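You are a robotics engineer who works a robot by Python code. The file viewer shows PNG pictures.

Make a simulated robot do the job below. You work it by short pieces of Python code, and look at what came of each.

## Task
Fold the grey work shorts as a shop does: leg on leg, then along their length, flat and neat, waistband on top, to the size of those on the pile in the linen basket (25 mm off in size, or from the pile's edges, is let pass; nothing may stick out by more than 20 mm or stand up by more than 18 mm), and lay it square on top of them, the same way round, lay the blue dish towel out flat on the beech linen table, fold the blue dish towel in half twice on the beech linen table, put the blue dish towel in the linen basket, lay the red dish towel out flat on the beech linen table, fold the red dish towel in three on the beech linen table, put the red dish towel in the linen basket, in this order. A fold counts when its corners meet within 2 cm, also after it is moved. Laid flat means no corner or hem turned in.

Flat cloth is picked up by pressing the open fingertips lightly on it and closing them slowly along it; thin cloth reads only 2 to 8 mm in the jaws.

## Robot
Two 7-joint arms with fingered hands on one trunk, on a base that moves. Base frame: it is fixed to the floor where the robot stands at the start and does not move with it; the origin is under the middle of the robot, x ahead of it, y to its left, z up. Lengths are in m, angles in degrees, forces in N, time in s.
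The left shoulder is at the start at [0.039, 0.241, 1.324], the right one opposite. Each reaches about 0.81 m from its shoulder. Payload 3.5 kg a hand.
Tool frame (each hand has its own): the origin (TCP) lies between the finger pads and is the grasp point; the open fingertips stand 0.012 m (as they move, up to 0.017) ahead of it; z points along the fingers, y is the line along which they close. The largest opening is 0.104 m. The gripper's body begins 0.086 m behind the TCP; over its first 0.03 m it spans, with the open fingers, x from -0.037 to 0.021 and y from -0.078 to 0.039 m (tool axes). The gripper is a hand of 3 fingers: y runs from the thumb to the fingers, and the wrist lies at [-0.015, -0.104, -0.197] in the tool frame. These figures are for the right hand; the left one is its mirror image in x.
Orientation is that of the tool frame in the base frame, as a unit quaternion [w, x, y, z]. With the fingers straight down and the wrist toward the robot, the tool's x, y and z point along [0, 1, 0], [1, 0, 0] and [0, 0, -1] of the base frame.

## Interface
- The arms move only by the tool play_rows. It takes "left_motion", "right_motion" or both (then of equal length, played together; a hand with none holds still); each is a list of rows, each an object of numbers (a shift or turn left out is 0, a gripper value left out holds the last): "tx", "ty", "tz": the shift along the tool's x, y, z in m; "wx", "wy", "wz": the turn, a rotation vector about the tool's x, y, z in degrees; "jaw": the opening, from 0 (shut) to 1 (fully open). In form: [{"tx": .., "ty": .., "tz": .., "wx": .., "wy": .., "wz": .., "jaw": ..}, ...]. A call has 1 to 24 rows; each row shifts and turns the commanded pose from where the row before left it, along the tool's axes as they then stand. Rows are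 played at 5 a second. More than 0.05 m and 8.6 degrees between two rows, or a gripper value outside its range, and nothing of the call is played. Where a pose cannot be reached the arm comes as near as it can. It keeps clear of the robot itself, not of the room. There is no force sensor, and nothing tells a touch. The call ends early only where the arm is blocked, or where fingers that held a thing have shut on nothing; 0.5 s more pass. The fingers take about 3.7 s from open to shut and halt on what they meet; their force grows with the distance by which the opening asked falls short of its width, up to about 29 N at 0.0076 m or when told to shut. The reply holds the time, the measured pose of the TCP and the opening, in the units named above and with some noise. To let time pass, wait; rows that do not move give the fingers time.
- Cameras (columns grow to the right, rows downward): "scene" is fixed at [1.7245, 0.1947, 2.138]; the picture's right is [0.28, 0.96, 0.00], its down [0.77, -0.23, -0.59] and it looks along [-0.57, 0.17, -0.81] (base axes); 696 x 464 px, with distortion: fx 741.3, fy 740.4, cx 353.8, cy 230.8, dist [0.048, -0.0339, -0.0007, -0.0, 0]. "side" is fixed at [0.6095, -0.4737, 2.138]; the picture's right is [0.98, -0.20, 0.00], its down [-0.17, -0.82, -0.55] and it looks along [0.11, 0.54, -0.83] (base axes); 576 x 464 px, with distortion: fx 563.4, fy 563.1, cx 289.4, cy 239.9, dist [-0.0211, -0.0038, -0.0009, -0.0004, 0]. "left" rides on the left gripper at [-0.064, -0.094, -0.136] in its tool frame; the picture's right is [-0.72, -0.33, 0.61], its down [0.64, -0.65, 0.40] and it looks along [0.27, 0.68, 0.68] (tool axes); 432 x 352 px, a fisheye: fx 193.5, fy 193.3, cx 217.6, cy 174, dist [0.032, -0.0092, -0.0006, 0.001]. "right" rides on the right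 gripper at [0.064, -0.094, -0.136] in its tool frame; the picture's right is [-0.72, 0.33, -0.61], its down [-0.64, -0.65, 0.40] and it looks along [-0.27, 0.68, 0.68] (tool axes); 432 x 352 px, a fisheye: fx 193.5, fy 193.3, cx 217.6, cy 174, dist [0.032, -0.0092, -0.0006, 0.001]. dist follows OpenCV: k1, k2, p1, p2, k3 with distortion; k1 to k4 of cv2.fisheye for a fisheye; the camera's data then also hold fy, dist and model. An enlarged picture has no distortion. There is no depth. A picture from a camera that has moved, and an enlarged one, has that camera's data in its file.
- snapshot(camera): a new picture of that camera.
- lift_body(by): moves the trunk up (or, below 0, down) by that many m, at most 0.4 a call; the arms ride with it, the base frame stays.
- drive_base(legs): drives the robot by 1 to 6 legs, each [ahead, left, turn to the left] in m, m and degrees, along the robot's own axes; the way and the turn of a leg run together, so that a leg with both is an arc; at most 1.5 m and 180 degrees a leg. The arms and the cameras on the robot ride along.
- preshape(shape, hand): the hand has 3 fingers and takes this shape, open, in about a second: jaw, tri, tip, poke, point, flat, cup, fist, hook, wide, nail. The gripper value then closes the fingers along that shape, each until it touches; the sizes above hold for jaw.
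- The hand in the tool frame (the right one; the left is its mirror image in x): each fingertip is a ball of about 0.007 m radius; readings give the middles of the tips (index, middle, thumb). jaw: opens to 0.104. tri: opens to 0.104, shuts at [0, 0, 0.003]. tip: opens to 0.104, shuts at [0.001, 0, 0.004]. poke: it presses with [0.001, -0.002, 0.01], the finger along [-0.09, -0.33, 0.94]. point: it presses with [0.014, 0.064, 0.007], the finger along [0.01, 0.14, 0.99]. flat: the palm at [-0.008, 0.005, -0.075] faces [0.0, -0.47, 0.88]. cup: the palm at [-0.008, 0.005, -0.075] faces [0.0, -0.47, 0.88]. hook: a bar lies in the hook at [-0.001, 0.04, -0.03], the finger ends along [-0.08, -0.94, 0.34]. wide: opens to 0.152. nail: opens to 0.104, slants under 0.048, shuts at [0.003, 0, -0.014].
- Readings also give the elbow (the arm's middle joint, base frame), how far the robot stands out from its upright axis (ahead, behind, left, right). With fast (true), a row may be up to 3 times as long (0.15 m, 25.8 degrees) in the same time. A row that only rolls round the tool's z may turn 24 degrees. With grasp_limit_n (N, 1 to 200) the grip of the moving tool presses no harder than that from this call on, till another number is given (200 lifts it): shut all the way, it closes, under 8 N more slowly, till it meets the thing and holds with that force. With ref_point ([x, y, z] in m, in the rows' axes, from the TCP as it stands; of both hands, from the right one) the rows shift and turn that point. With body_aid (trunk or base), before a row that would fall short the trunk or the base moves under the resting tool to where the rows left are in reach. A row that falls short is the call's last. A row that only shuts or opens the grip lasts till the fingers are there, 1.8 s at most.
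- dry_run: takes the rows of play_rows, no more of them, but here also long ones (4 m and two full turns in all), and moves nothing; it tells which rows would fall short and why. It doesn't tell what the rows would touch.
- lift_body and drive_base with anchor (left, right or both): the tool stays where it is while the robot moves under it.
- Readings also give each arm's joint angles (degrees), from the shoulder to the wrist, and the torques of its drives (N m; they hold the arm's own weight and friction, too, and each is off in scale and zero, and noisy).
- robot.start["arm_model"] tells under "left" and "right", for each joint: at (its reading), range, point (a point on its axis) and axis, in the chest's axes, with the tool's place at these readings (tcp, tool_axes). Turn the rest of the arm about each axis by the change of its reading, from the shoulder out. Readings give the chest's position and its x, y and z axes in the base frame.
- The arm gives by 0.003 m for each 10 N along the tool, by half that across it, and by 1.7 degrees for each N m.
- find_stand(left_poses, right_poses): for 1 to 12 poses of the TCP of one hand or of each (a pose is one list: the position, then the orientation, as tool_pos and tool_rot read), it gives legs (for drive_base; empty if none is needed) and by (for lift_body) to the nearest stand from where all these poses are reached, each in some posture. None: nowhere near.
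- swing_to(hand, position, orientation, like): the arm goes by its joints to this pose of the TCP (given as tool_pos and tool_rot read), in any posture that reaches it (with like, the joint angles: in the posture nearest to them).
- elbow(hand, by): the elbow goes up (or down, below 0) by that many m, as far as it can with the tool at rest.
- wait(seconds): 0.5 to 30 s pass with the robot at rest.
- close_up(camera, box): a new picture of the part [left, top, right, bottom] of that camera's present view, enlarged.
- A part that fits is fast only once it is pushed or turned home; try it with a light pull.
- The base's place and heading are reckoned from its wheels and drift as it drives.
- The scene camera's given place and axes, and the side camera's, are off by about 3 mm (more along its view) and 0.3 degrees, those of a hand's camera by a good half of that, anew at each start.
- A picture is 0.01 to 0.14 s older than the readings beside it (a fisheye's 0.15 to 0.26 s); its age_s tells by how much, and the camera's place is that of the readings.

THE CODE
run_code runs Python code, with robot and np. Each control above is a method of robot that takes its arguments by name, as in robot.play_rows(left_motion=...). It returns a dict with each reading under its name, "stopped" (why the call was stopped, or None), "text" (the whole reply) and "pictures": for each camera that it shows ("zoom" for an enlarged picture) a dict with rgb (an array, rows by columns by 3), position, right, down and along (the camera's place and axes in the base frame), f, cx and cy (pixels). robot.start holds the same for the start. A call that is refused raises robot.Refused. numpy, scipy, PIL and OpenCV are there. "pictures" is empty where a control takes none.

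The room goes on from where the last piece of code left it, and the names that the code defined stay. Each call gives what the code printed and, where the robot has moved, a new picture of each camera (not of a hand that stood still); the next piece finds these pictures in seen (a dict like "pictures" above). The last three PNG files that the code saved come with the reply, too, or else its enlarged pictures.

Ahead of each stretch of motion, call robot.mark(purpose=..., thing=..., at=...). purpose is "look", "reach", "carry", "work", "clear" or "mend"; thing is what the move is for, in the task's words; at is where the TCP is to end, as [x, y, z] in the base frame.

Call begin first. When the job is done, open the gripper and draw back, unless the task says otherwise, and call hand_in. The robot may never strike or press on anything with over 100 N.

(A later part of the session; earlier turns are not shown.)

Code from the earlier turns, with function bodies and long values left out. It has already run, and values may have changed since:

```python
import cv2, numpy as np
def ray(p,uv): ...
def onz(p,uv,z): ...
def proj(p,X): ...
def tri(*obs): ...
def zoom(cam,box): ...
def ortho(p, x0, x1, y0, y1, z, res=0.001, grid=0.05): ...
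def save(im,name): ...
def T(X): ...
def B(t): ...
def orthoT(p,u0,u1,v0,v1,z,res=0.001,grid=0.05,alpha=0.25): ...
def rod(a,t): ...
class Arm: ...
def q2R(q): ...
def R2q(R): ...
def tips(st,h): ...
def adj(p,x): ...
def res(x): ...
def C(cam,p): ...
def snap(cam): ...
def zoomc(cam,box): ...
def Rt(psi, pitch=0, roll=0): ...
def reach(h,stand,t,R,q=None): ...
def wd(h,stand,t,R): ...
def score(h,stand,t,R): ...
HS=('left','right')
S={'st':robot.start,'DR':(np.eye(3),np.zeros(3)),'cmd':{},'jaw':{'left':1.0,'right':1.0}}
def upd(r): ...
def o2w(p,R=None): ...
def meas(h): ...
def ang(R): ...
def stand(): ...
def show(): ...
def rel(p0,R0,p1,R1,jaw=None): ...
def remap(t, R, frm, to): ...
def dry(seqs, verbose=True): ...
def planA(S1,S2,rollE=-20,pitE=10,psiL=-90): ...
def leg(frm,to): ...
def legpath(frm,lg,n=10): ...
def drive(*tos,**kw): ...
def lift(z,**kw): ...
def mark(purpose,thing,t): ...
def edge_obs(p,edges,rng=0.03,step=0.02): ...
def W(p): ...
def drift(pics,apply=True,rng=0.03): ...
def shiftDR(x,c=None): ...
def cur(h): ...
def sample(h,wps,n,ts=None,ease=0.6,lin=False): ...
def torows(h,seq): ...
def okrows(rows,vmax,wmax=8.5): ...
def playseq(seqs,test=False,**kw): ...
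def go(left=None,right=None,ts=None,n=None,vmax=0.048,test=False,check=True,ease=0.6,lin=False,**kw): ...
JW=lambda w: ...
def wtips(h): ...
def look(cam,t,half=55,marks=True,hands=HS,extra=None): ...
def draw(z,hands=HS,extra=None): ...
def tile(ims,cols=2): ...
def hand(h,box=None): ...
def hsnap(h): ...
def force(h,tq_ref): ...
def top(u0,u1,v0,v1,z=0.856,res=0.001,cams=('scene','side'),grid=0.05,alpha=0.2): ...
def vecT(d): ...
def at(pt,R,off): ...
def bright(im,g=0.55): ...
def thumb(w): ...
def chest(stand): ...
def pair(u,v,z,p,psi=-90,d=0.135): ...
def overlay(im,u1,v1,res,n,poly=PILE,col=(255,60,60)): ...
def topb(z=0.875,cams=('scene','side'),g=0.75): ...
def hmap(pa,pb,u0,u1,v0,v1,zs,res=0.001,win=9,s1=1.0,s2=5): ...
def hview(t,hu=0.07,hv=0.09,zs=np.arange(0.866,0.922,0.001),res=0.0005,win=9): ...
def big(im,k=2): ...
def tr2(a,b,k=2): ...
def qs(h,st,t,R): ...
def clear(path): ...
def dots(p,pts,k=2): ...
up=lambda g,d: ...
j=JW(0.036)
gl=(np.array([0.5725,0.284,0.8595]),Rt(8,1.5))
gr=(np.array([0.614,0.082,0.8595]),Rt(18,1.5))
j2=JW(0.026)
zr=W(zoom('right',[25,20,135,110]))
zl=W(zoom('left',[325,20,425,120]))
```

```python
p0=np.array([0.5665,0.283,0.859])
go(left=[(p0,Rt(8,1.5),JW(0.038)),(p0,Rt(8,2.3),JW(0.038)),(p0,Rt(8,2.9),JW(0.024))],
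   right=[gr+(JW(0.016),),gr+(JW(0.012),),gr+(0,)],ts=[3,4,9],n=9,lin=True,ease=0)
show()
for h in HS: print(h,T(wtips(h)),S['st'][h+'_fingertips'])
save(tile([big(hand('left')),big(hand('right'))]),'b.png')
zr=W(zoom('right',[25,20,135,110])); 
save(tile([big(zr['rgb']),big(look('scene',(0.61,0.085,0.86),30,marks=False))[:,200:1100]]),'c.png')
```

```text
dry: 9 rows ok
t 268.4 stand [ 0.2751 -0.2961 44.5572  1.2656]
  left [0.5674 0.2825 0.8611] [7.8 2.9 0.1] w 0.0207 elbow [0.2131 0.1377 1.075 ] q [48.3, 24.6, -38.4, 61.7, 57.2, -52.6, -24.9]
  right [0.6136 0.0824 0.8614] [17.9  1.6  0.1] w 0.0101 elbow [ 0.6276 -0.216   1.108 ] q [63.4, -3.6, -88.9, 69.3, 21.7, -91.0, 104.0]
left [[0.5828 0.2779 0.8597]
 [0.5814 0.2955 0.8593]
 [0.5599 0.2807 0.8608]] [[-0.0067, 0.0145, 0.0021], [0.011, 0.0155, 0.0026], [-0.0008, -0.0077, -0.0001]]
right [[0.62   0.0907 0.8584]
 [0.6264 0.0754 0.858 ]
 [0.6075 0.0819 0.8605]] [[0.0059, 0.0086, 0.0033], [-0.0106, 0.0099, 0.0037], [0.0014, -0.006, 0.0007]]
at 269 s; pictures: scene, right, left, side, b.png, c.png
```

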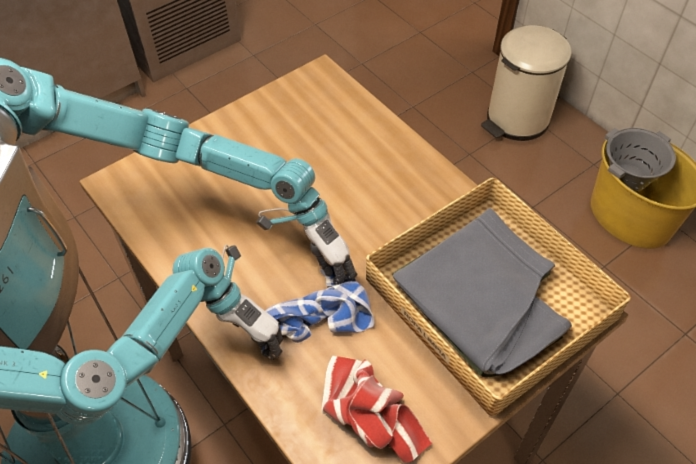

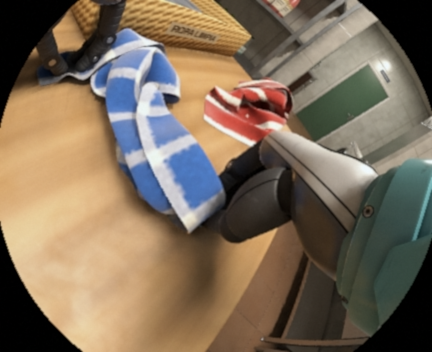

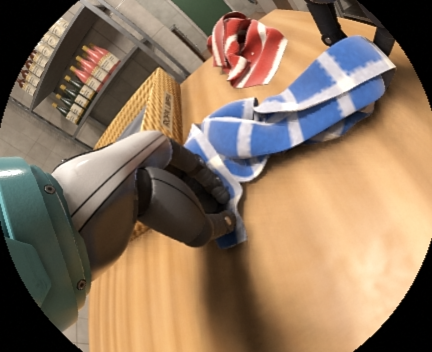

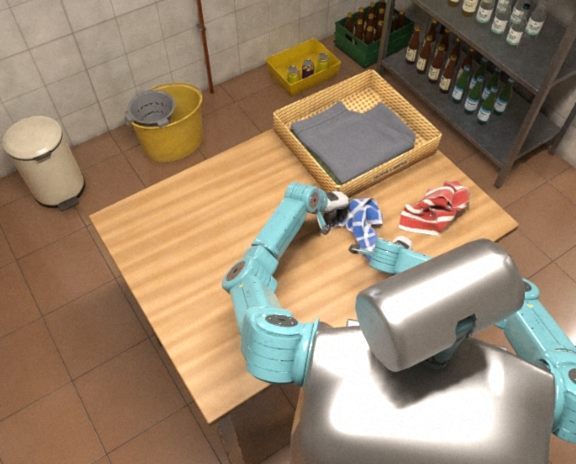

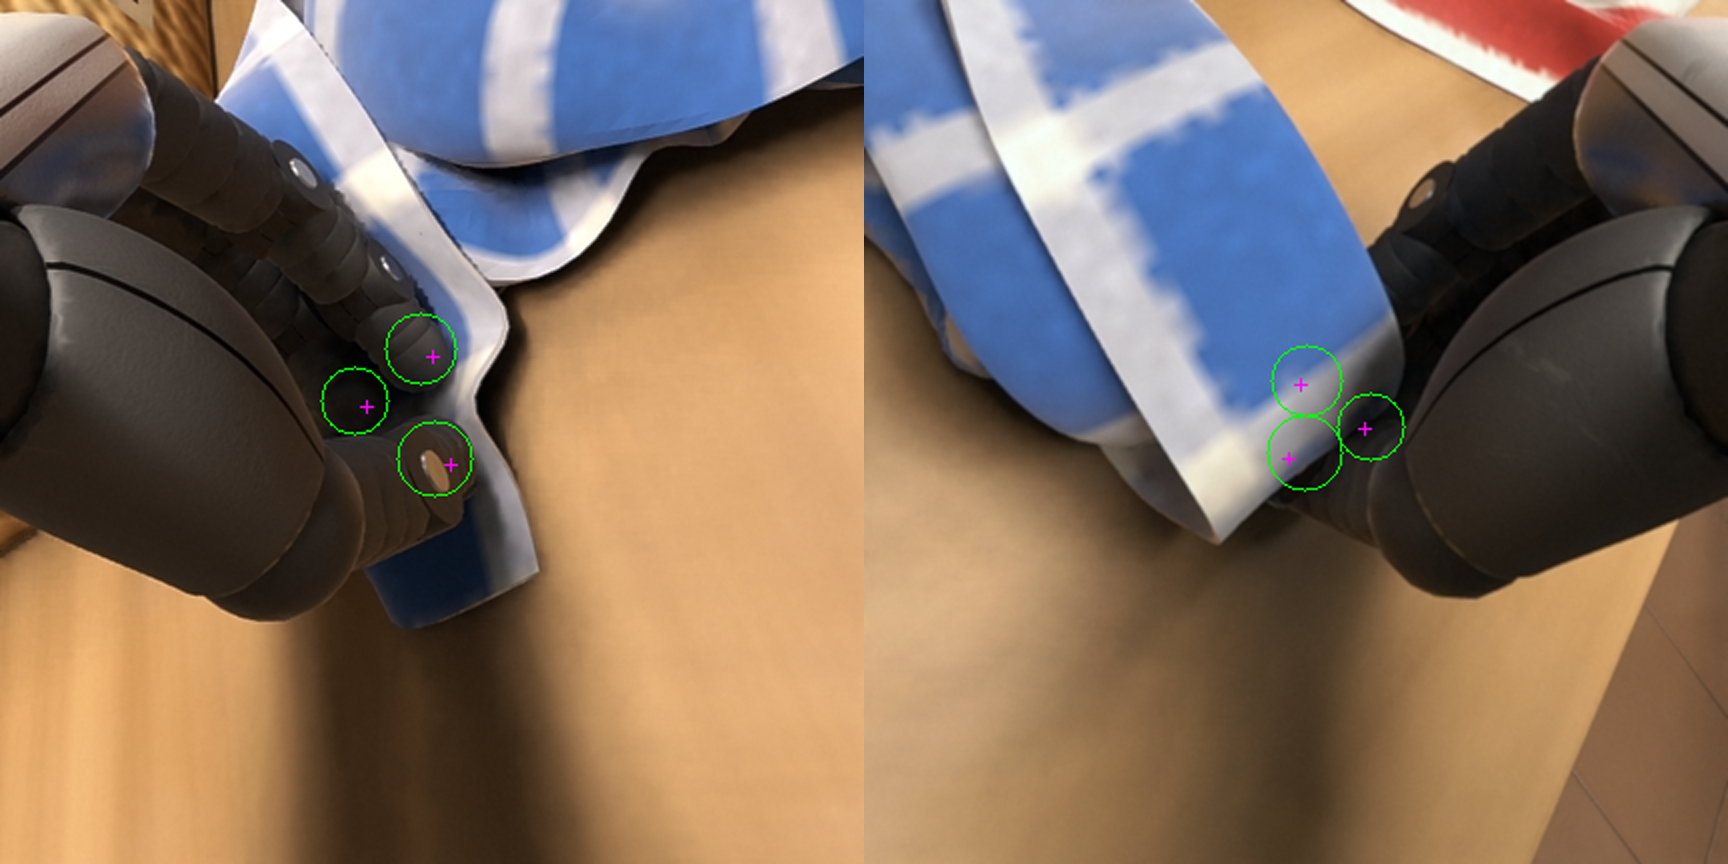

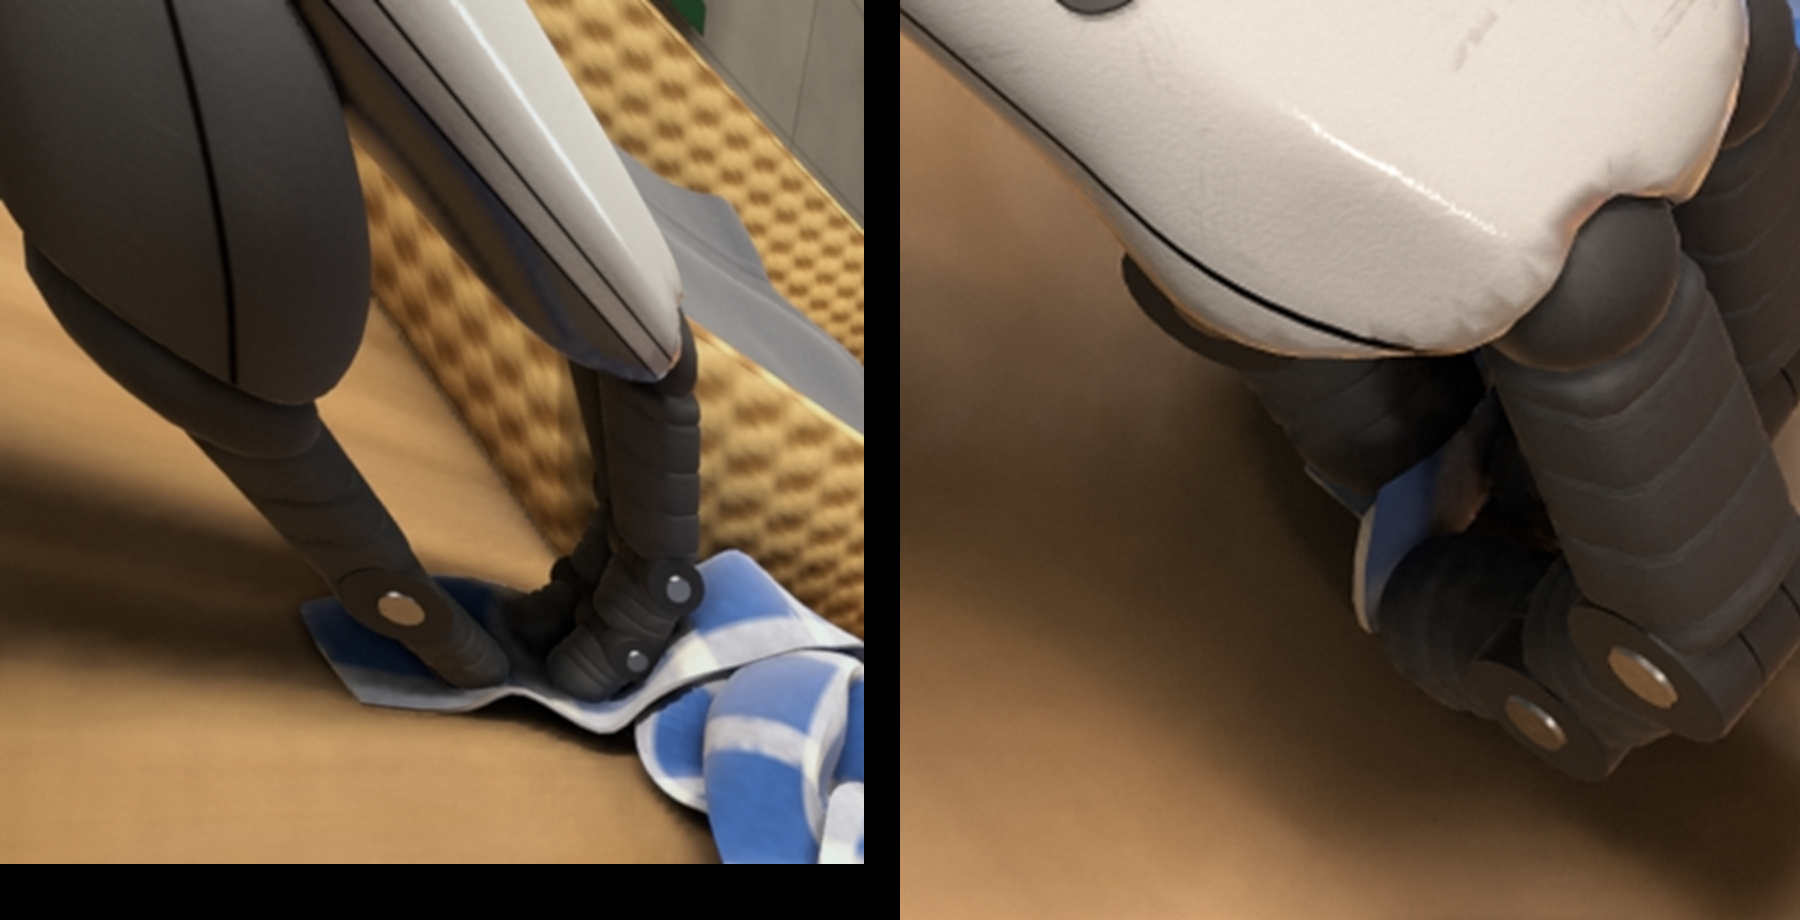

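```python
pl_=(p0,Rt(8,2.9))
go(left=[pl_+(0,),pl_+(0,),(p0+[-0.004,0,0.012],Rt(8,3),0),(p0+[-0.02,0.003,0.06],Rt(10,6),0)],
   right=[gr+(0,),gr+(0,),(gr[0]+[-0.001,-0.003,0.012],Rt(18,2),0),(gr[0]+[-0.012,-0.015,0.06],Rt(25,6),0)],ts=[4,6,8,11],n=11,lin=True,ease=0)
show()
for h in HS: print(h,T(wtips(h)),S['st'][h+'_fingertips'])
save(tile([big(hand('left')),big(hand('right'))]),'b.png')
save(big(look('scene',(0.58,0.17,0.89),75,marks=False)),'a.png')
```

```text
dry: 11 rows ok
STOPPED: stopped in row 10 (left hand): the held thing left the tool; the commanded pose is now the measured one
clock: 271.5
left_tool_pos: [0.9458, 0.3277, 0.9]
left_tool_rot: [0.021, 0.519, 0.854, 0.036]
left_width: 0.0
left_shape: jaw
left_fingertips: [[-0.0065, 0.0047, 0.0042], [0.0112, 0.0022, 0.0034], [0.0007, -0.0033, 0.0018]]
left_joint angles: [46.4, 29.8, -36.3, 73.0, 56.2, -56.1, -18.2]
left_joint torques: [12.19, 2.3, 4.39, 4.27, 0.3, 0.46, 0.05]
left_elbow: [0.64, 0.082, 1.078]
right_tool_pos: [1.063, 0.1423, 0.9011]
right_tool_rot: [0.016, 0.422, 0.906, 0.034]
right_width: 0.0059
right_shape: jaw
right_fingertips: [[0.0056, 0.0091, 0.0037], [-0.0106, 0.0097, 0.0028], [0.0006, -0.0065, 0.001]]
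right_joint angles: [66.8, 0.1, -89.9, 81.6, 22.3, -97.0, 104.1]
right_joint torques: [14.58, -3.21, 5.77, 1.78, -0.61, -0.18, 0.09]
right_elbow: [1.195, -0.124, 1.122]
left joints allow a turn about the tool's z of: [50.0, -130.0]
right joints allow a turn about the tool's z of: [50.0, -90.0]
trunk travel left (down, up): [-0.36, 0.394]
robot x, y, heading: [0.863, -0.3109, 62.7]
stands out: [0.65, 0.24, 0.45, 0.29]
chest position: [0.8756, -0.282, 1.266]
chest axes: [[0.4547, 0.8867, -0.0844], [-0.8898, 0.4563, 0.0], [0.0385, 0.0751, 0.9964]]
stopped in row 10 (left hand): the held thing left the tool; the commanded pose is now the measured one
t 271.5 stand [ 0.2751 -0.2961 44.5572  1.266 ]
  left [0.5526 0.285  0.9   ] [9.3 4.8 0.1] w 0.0 elbow [0.1855 0.1467 1.078 ] q [46.4, 29.8, -36.3, 73.0, 56.2, -56.1, -18.2]
  right [0.6063 0.0723 0.9011] [21.9  4.3 -0. ] w 0.0059 elbow [ 0.6488 -0.2219  1.122 ] q [66.8, 0.1, -89.9, 81.6, 22.3, -97.0, 104.1]
left [[0.5586 0.2794 0.8962]
 [0.5533 0.2964 0.8968]
 [0.5494 0.2851 0.8979]] [[-0.0065, 0.0047, 0.0042], [0.0112, 0.0022, 0.0034], [0.0007, -0.0033, 0.0018]]
right [[0.6129 0.081  0.8981]
 [0.6194 0.0661 0.899 ]
 [0.6001 0.0704 0.8996]] [[0.0056, 0.0091, 0.0037], [-0.0106, 0.0097, 0.0028], [0.0006, -0.0065, 0.001]]
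at 271 s; pictures: scene, right, left, side, b.png, a.png
```

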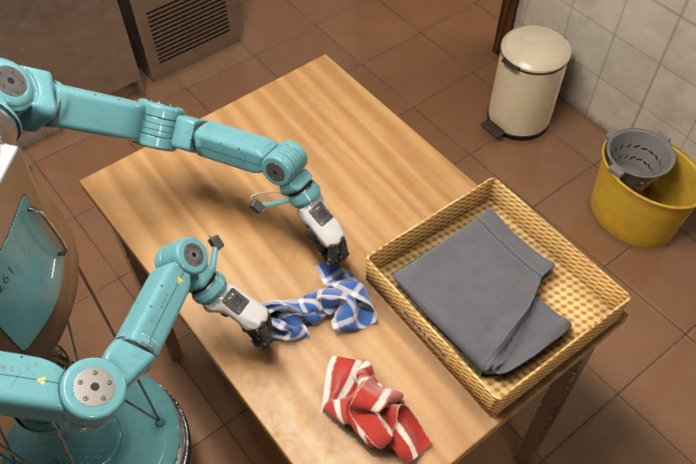

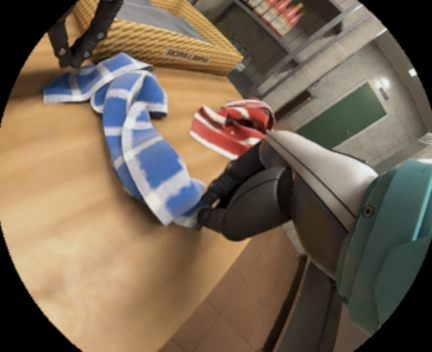

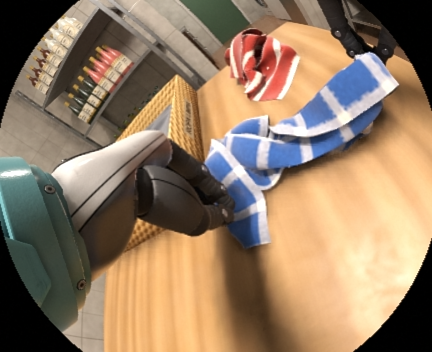

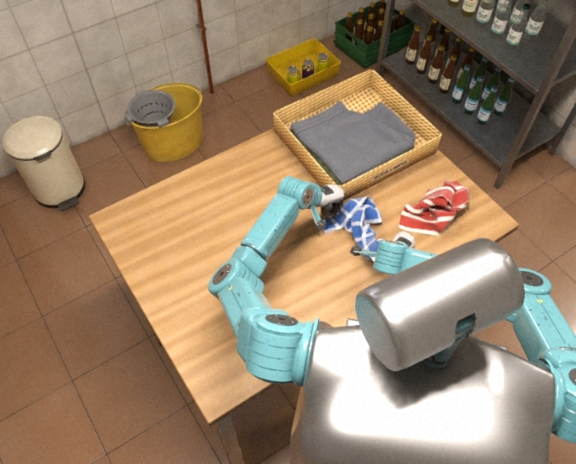

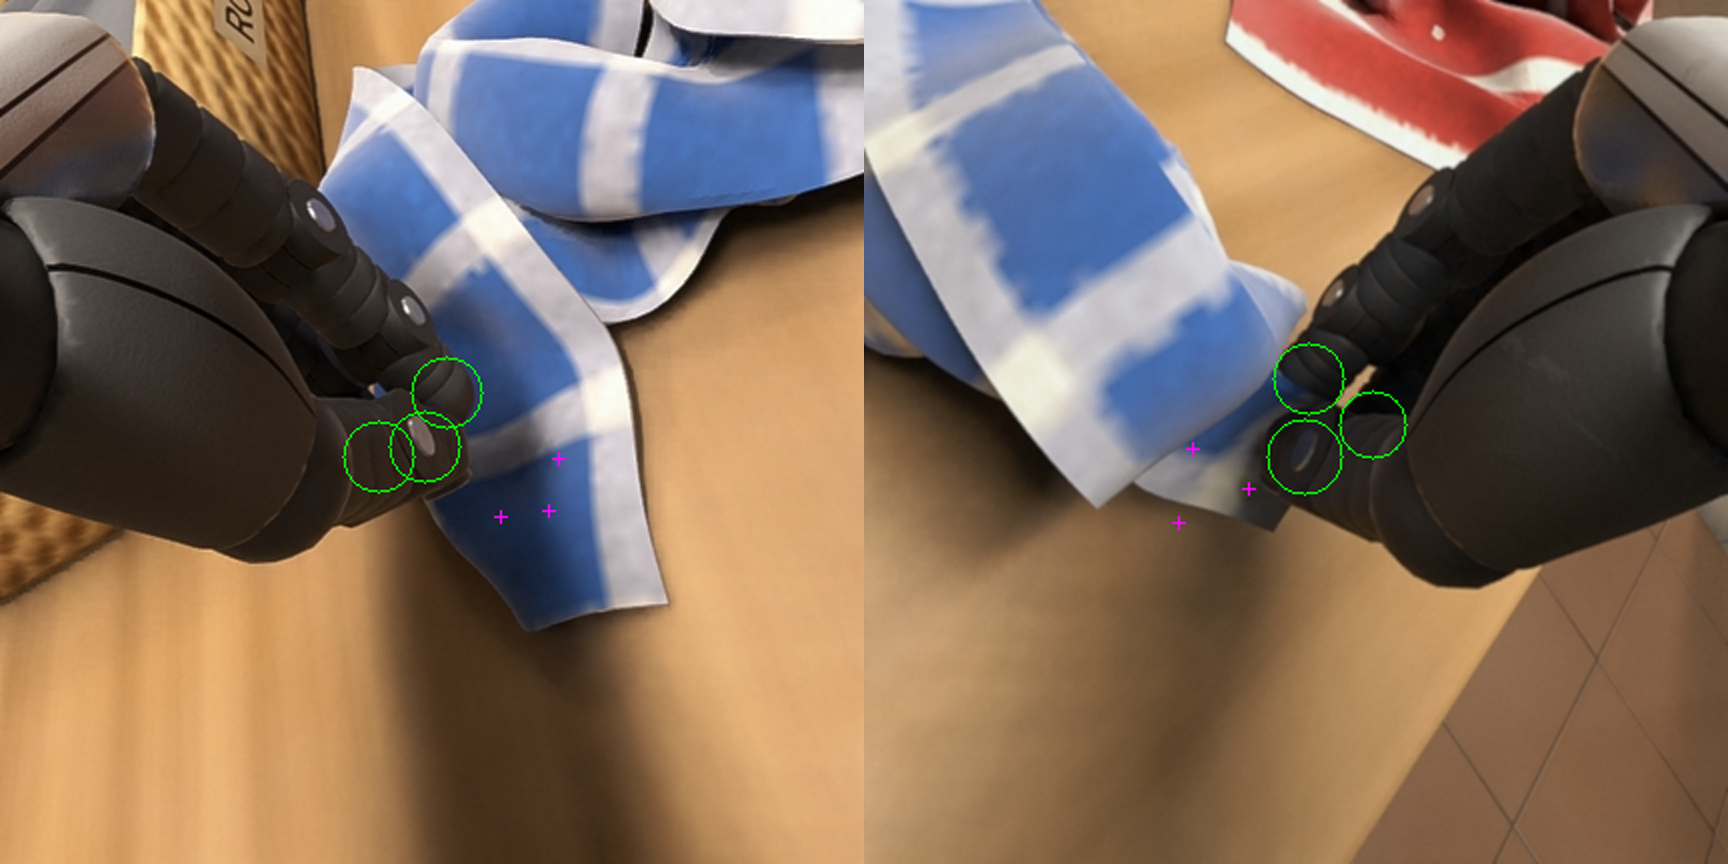

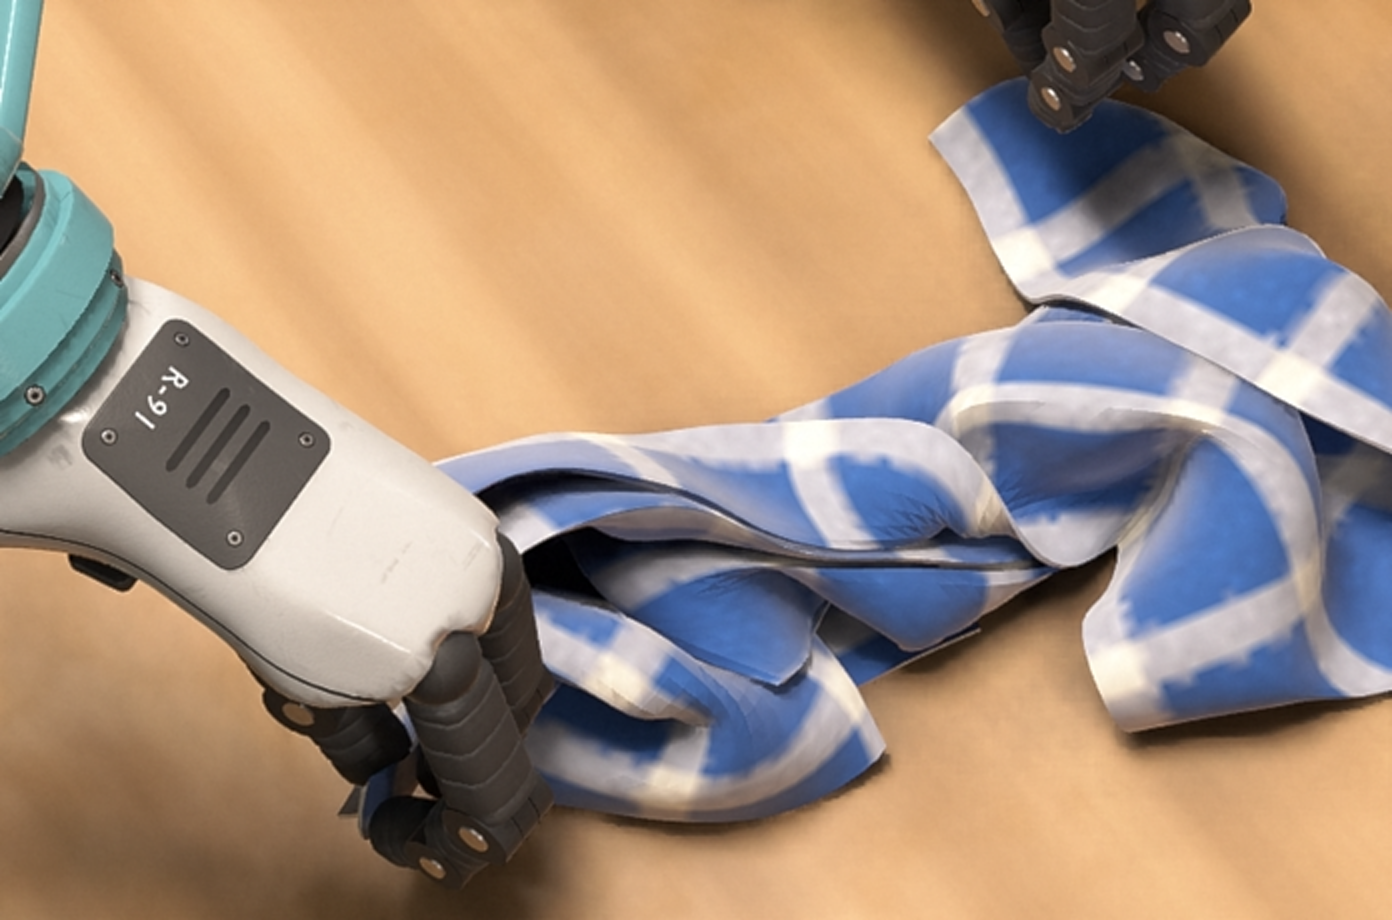

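```python
zr=W(zoom('right',[25,20,145,130])); 
save(big(zr['rgb'],3),'c.png')
a=look('scene',(0.565,0.285,0.86),36,marks=False); save(big(a),'a.png')
im=top(0.50,0.66,0.22,0.36,z=0.853,res=0.0003,cams=('scene','left'),grid=0.02); save(big(im,1.5),'b.png')
```

```text
at 271 s; pictures: c.png, a.png, b.png
```

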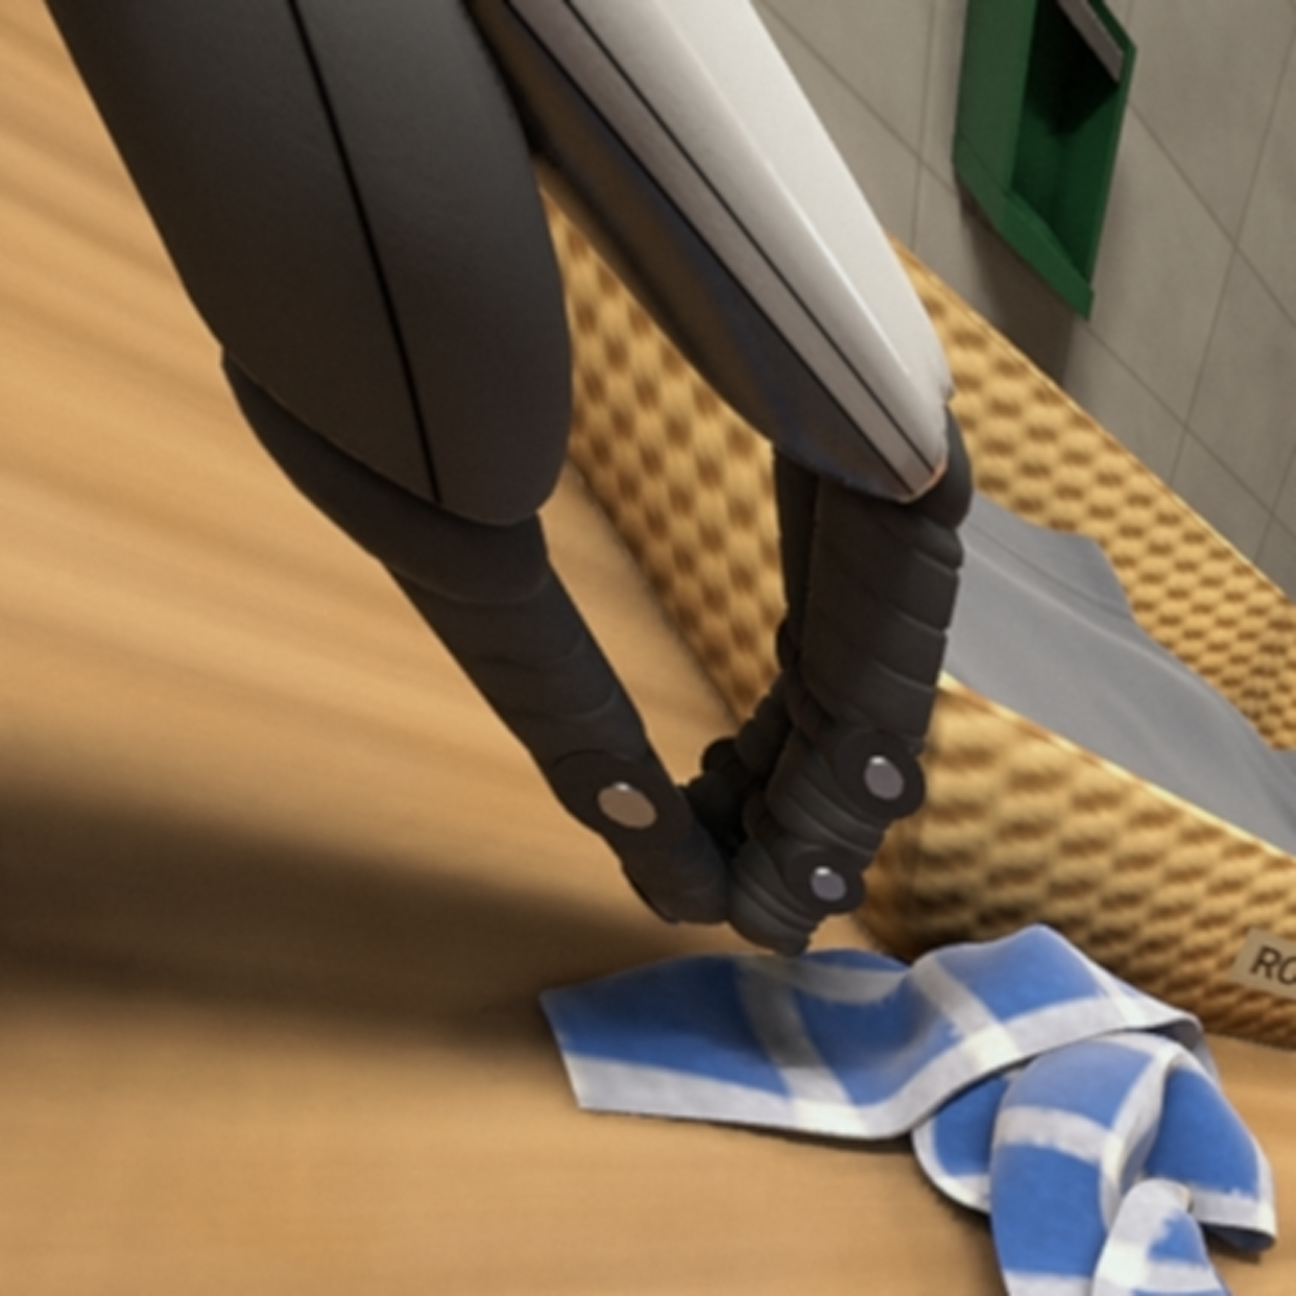

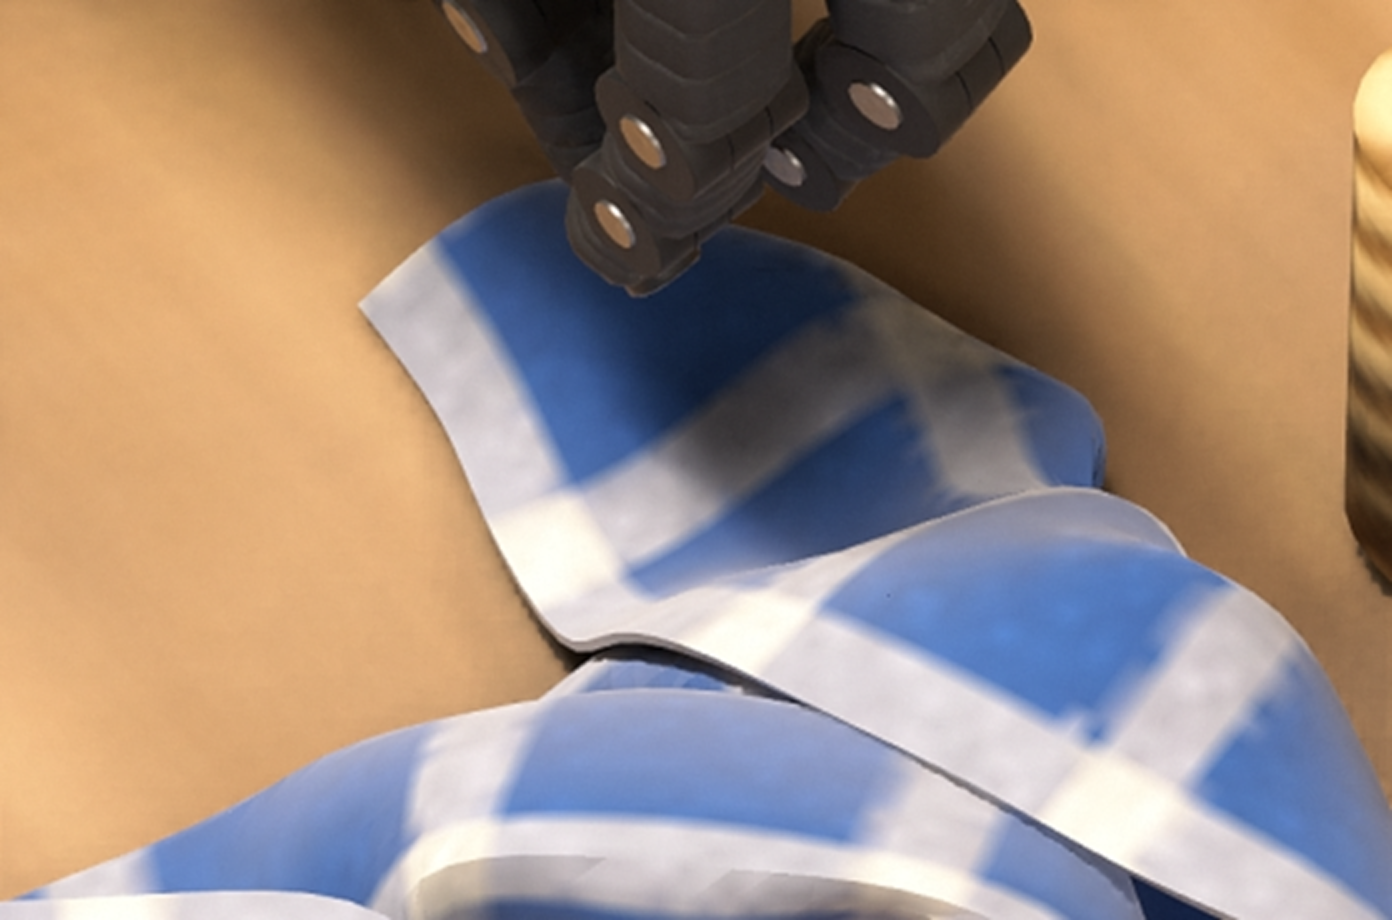

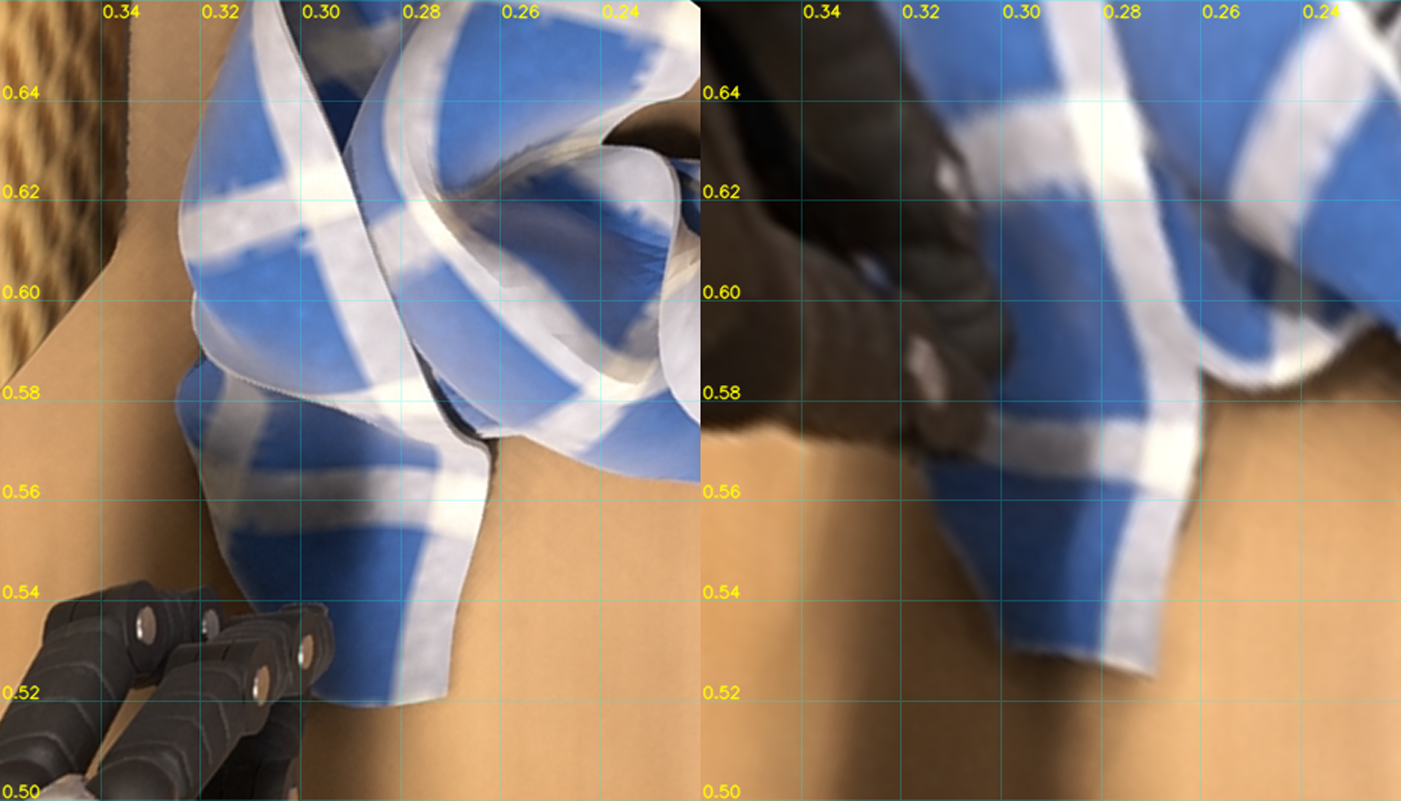

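```python
mark('mend','blue dish towel',(0.543,0.290,0.862))
S['cmd']={}
j=JW(0.056)
go(left=[((0.545,0.287,0.905),Rt(45,3),JW(0.04)),((0.543,0.290,0.882),Rt(78,1.2),j)],right=[((0.612,0.05,0.905),Rt(40,4),0),((0.615,0.04,0.905),Rt(52,4),0)])
show()
save(tile([big(hand('left')),big(hand('right'))]),'b.png')
save(big(look('scene',(0.565,0.285,0.87),45)),'a.png')
```

```text
dry: 11 rows ok
t 274.2 stand [ 0.2751 -0.2961 44.5572  1.2666]
  left [0.5426 0.2902 0.8827] [77.9  1.4 -0.1] w 0.0538 elbow [0.244  0.0907 1.043 ] q [42.0, 13.2, -32.3, 75.9, -3.8, -82.4, 59.3]
  right [0.6154 0.0392 0.9052] [52.3  4.  -0.2] w 0.0059 elbow [ 0.7158 -0.287   1.14  ] q [70.3, 17.8, -94.7, 101.6, 23.3, -77.7, 85.8]
at 274 s; pictures: scene, right, left, side, b.png, a.png
```

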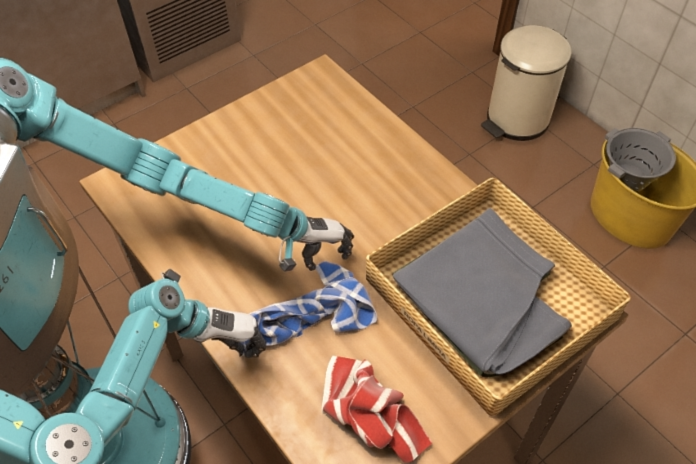

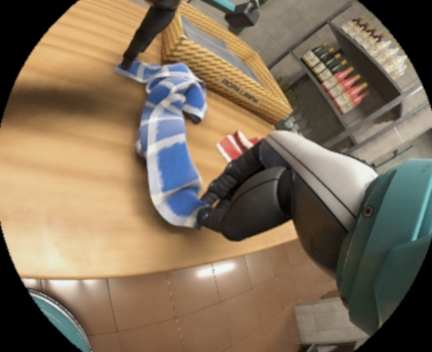

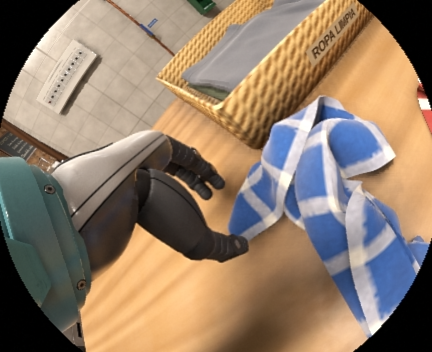

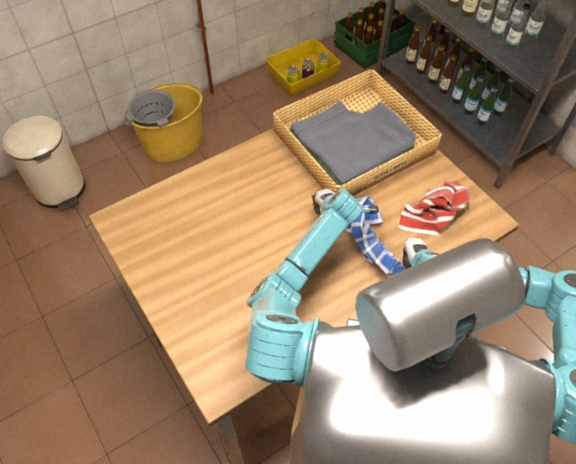

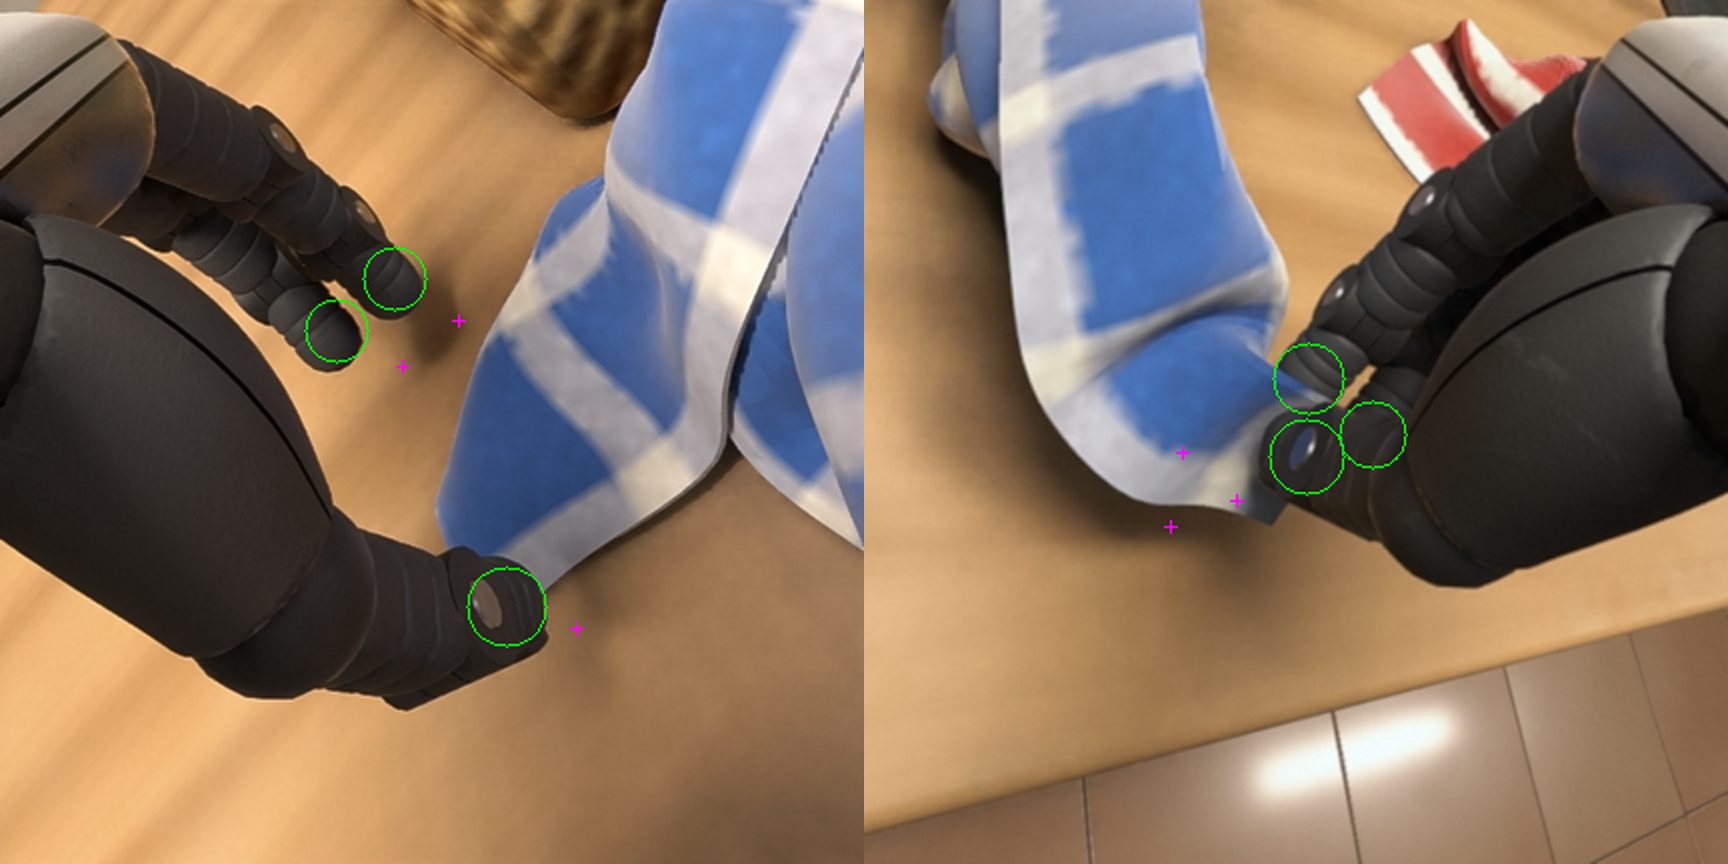

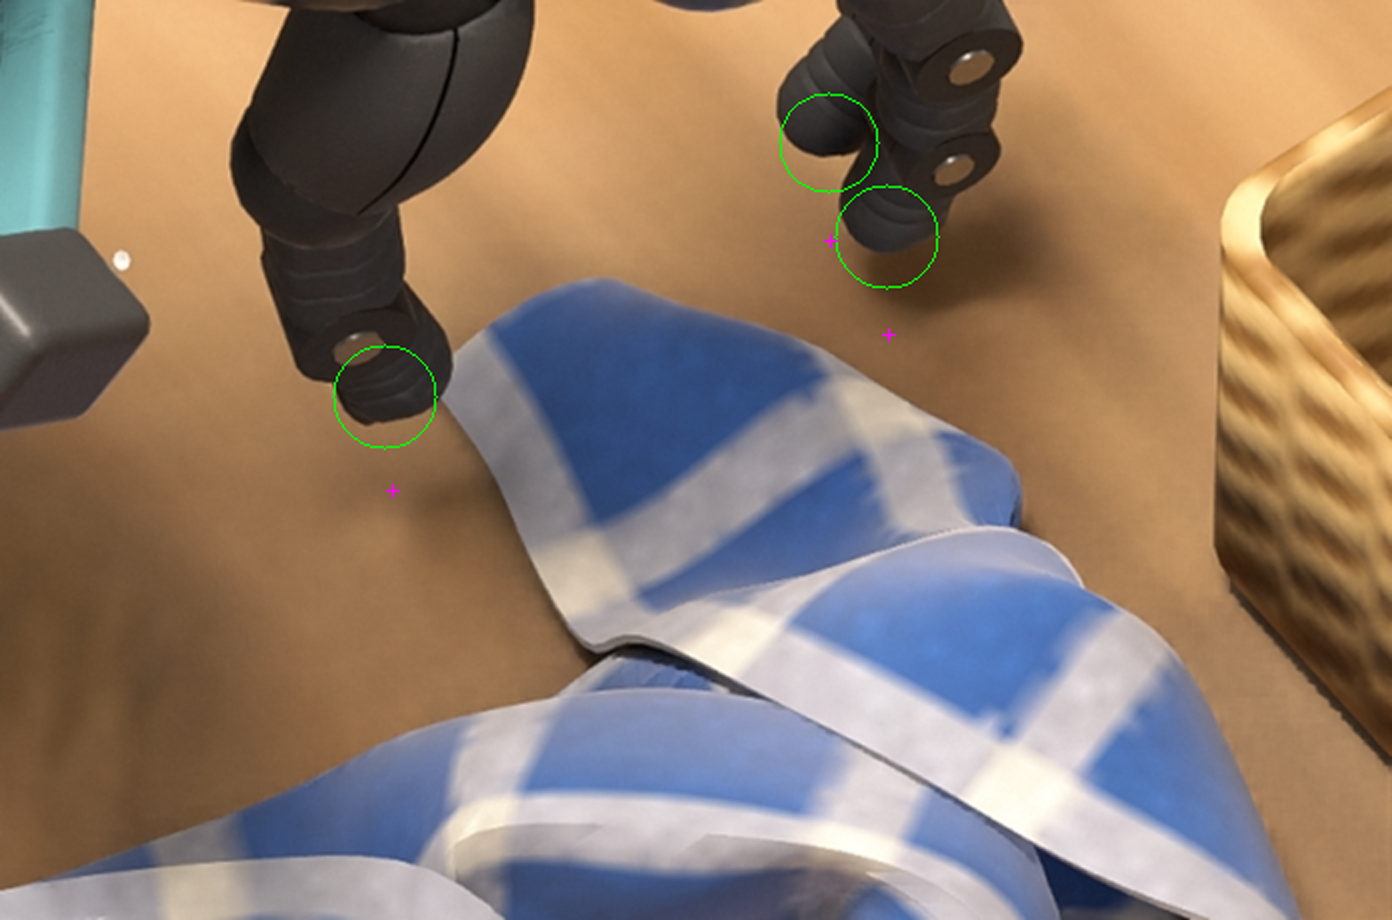

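```python
g=(np.array([0.547,0.289,0.8618]),Rt(78,1.2))
go(left=[g+(j,),g+(0,),g+(0,)],ts=[3,15,17],n=17,lin=True,ease=0)
show()
save(tile([big(hand('left')),big(look('scene',(0.555,0.285,0.87),36,marks=False))[:,300:1200]]),'b.png')
```

```text
dry: 17 rows ok
t 278.5 stand [ 0.2751 -0.2961 44.5572  1.2666]
  left [0.5471 0.2887 0.863 ] [77.8  1.4 -0.1] w 0.0097 elbow [0.2485 0.085  1.041 ] q [41.7, 12.0, -32.9, 72.0, -5.0, -78.9, 60.4]
  right [0.615  0.0393 0.9052] [52.3  3.9 -0.3] w 0.0059 elbow [ 0.7158 -0.287   1.14  ] q [70.2, 17.8, -94.7, 101.6, 23.3, -77.7, 85.8]
at 279 s; pictures: scene, left, side, b.png
```

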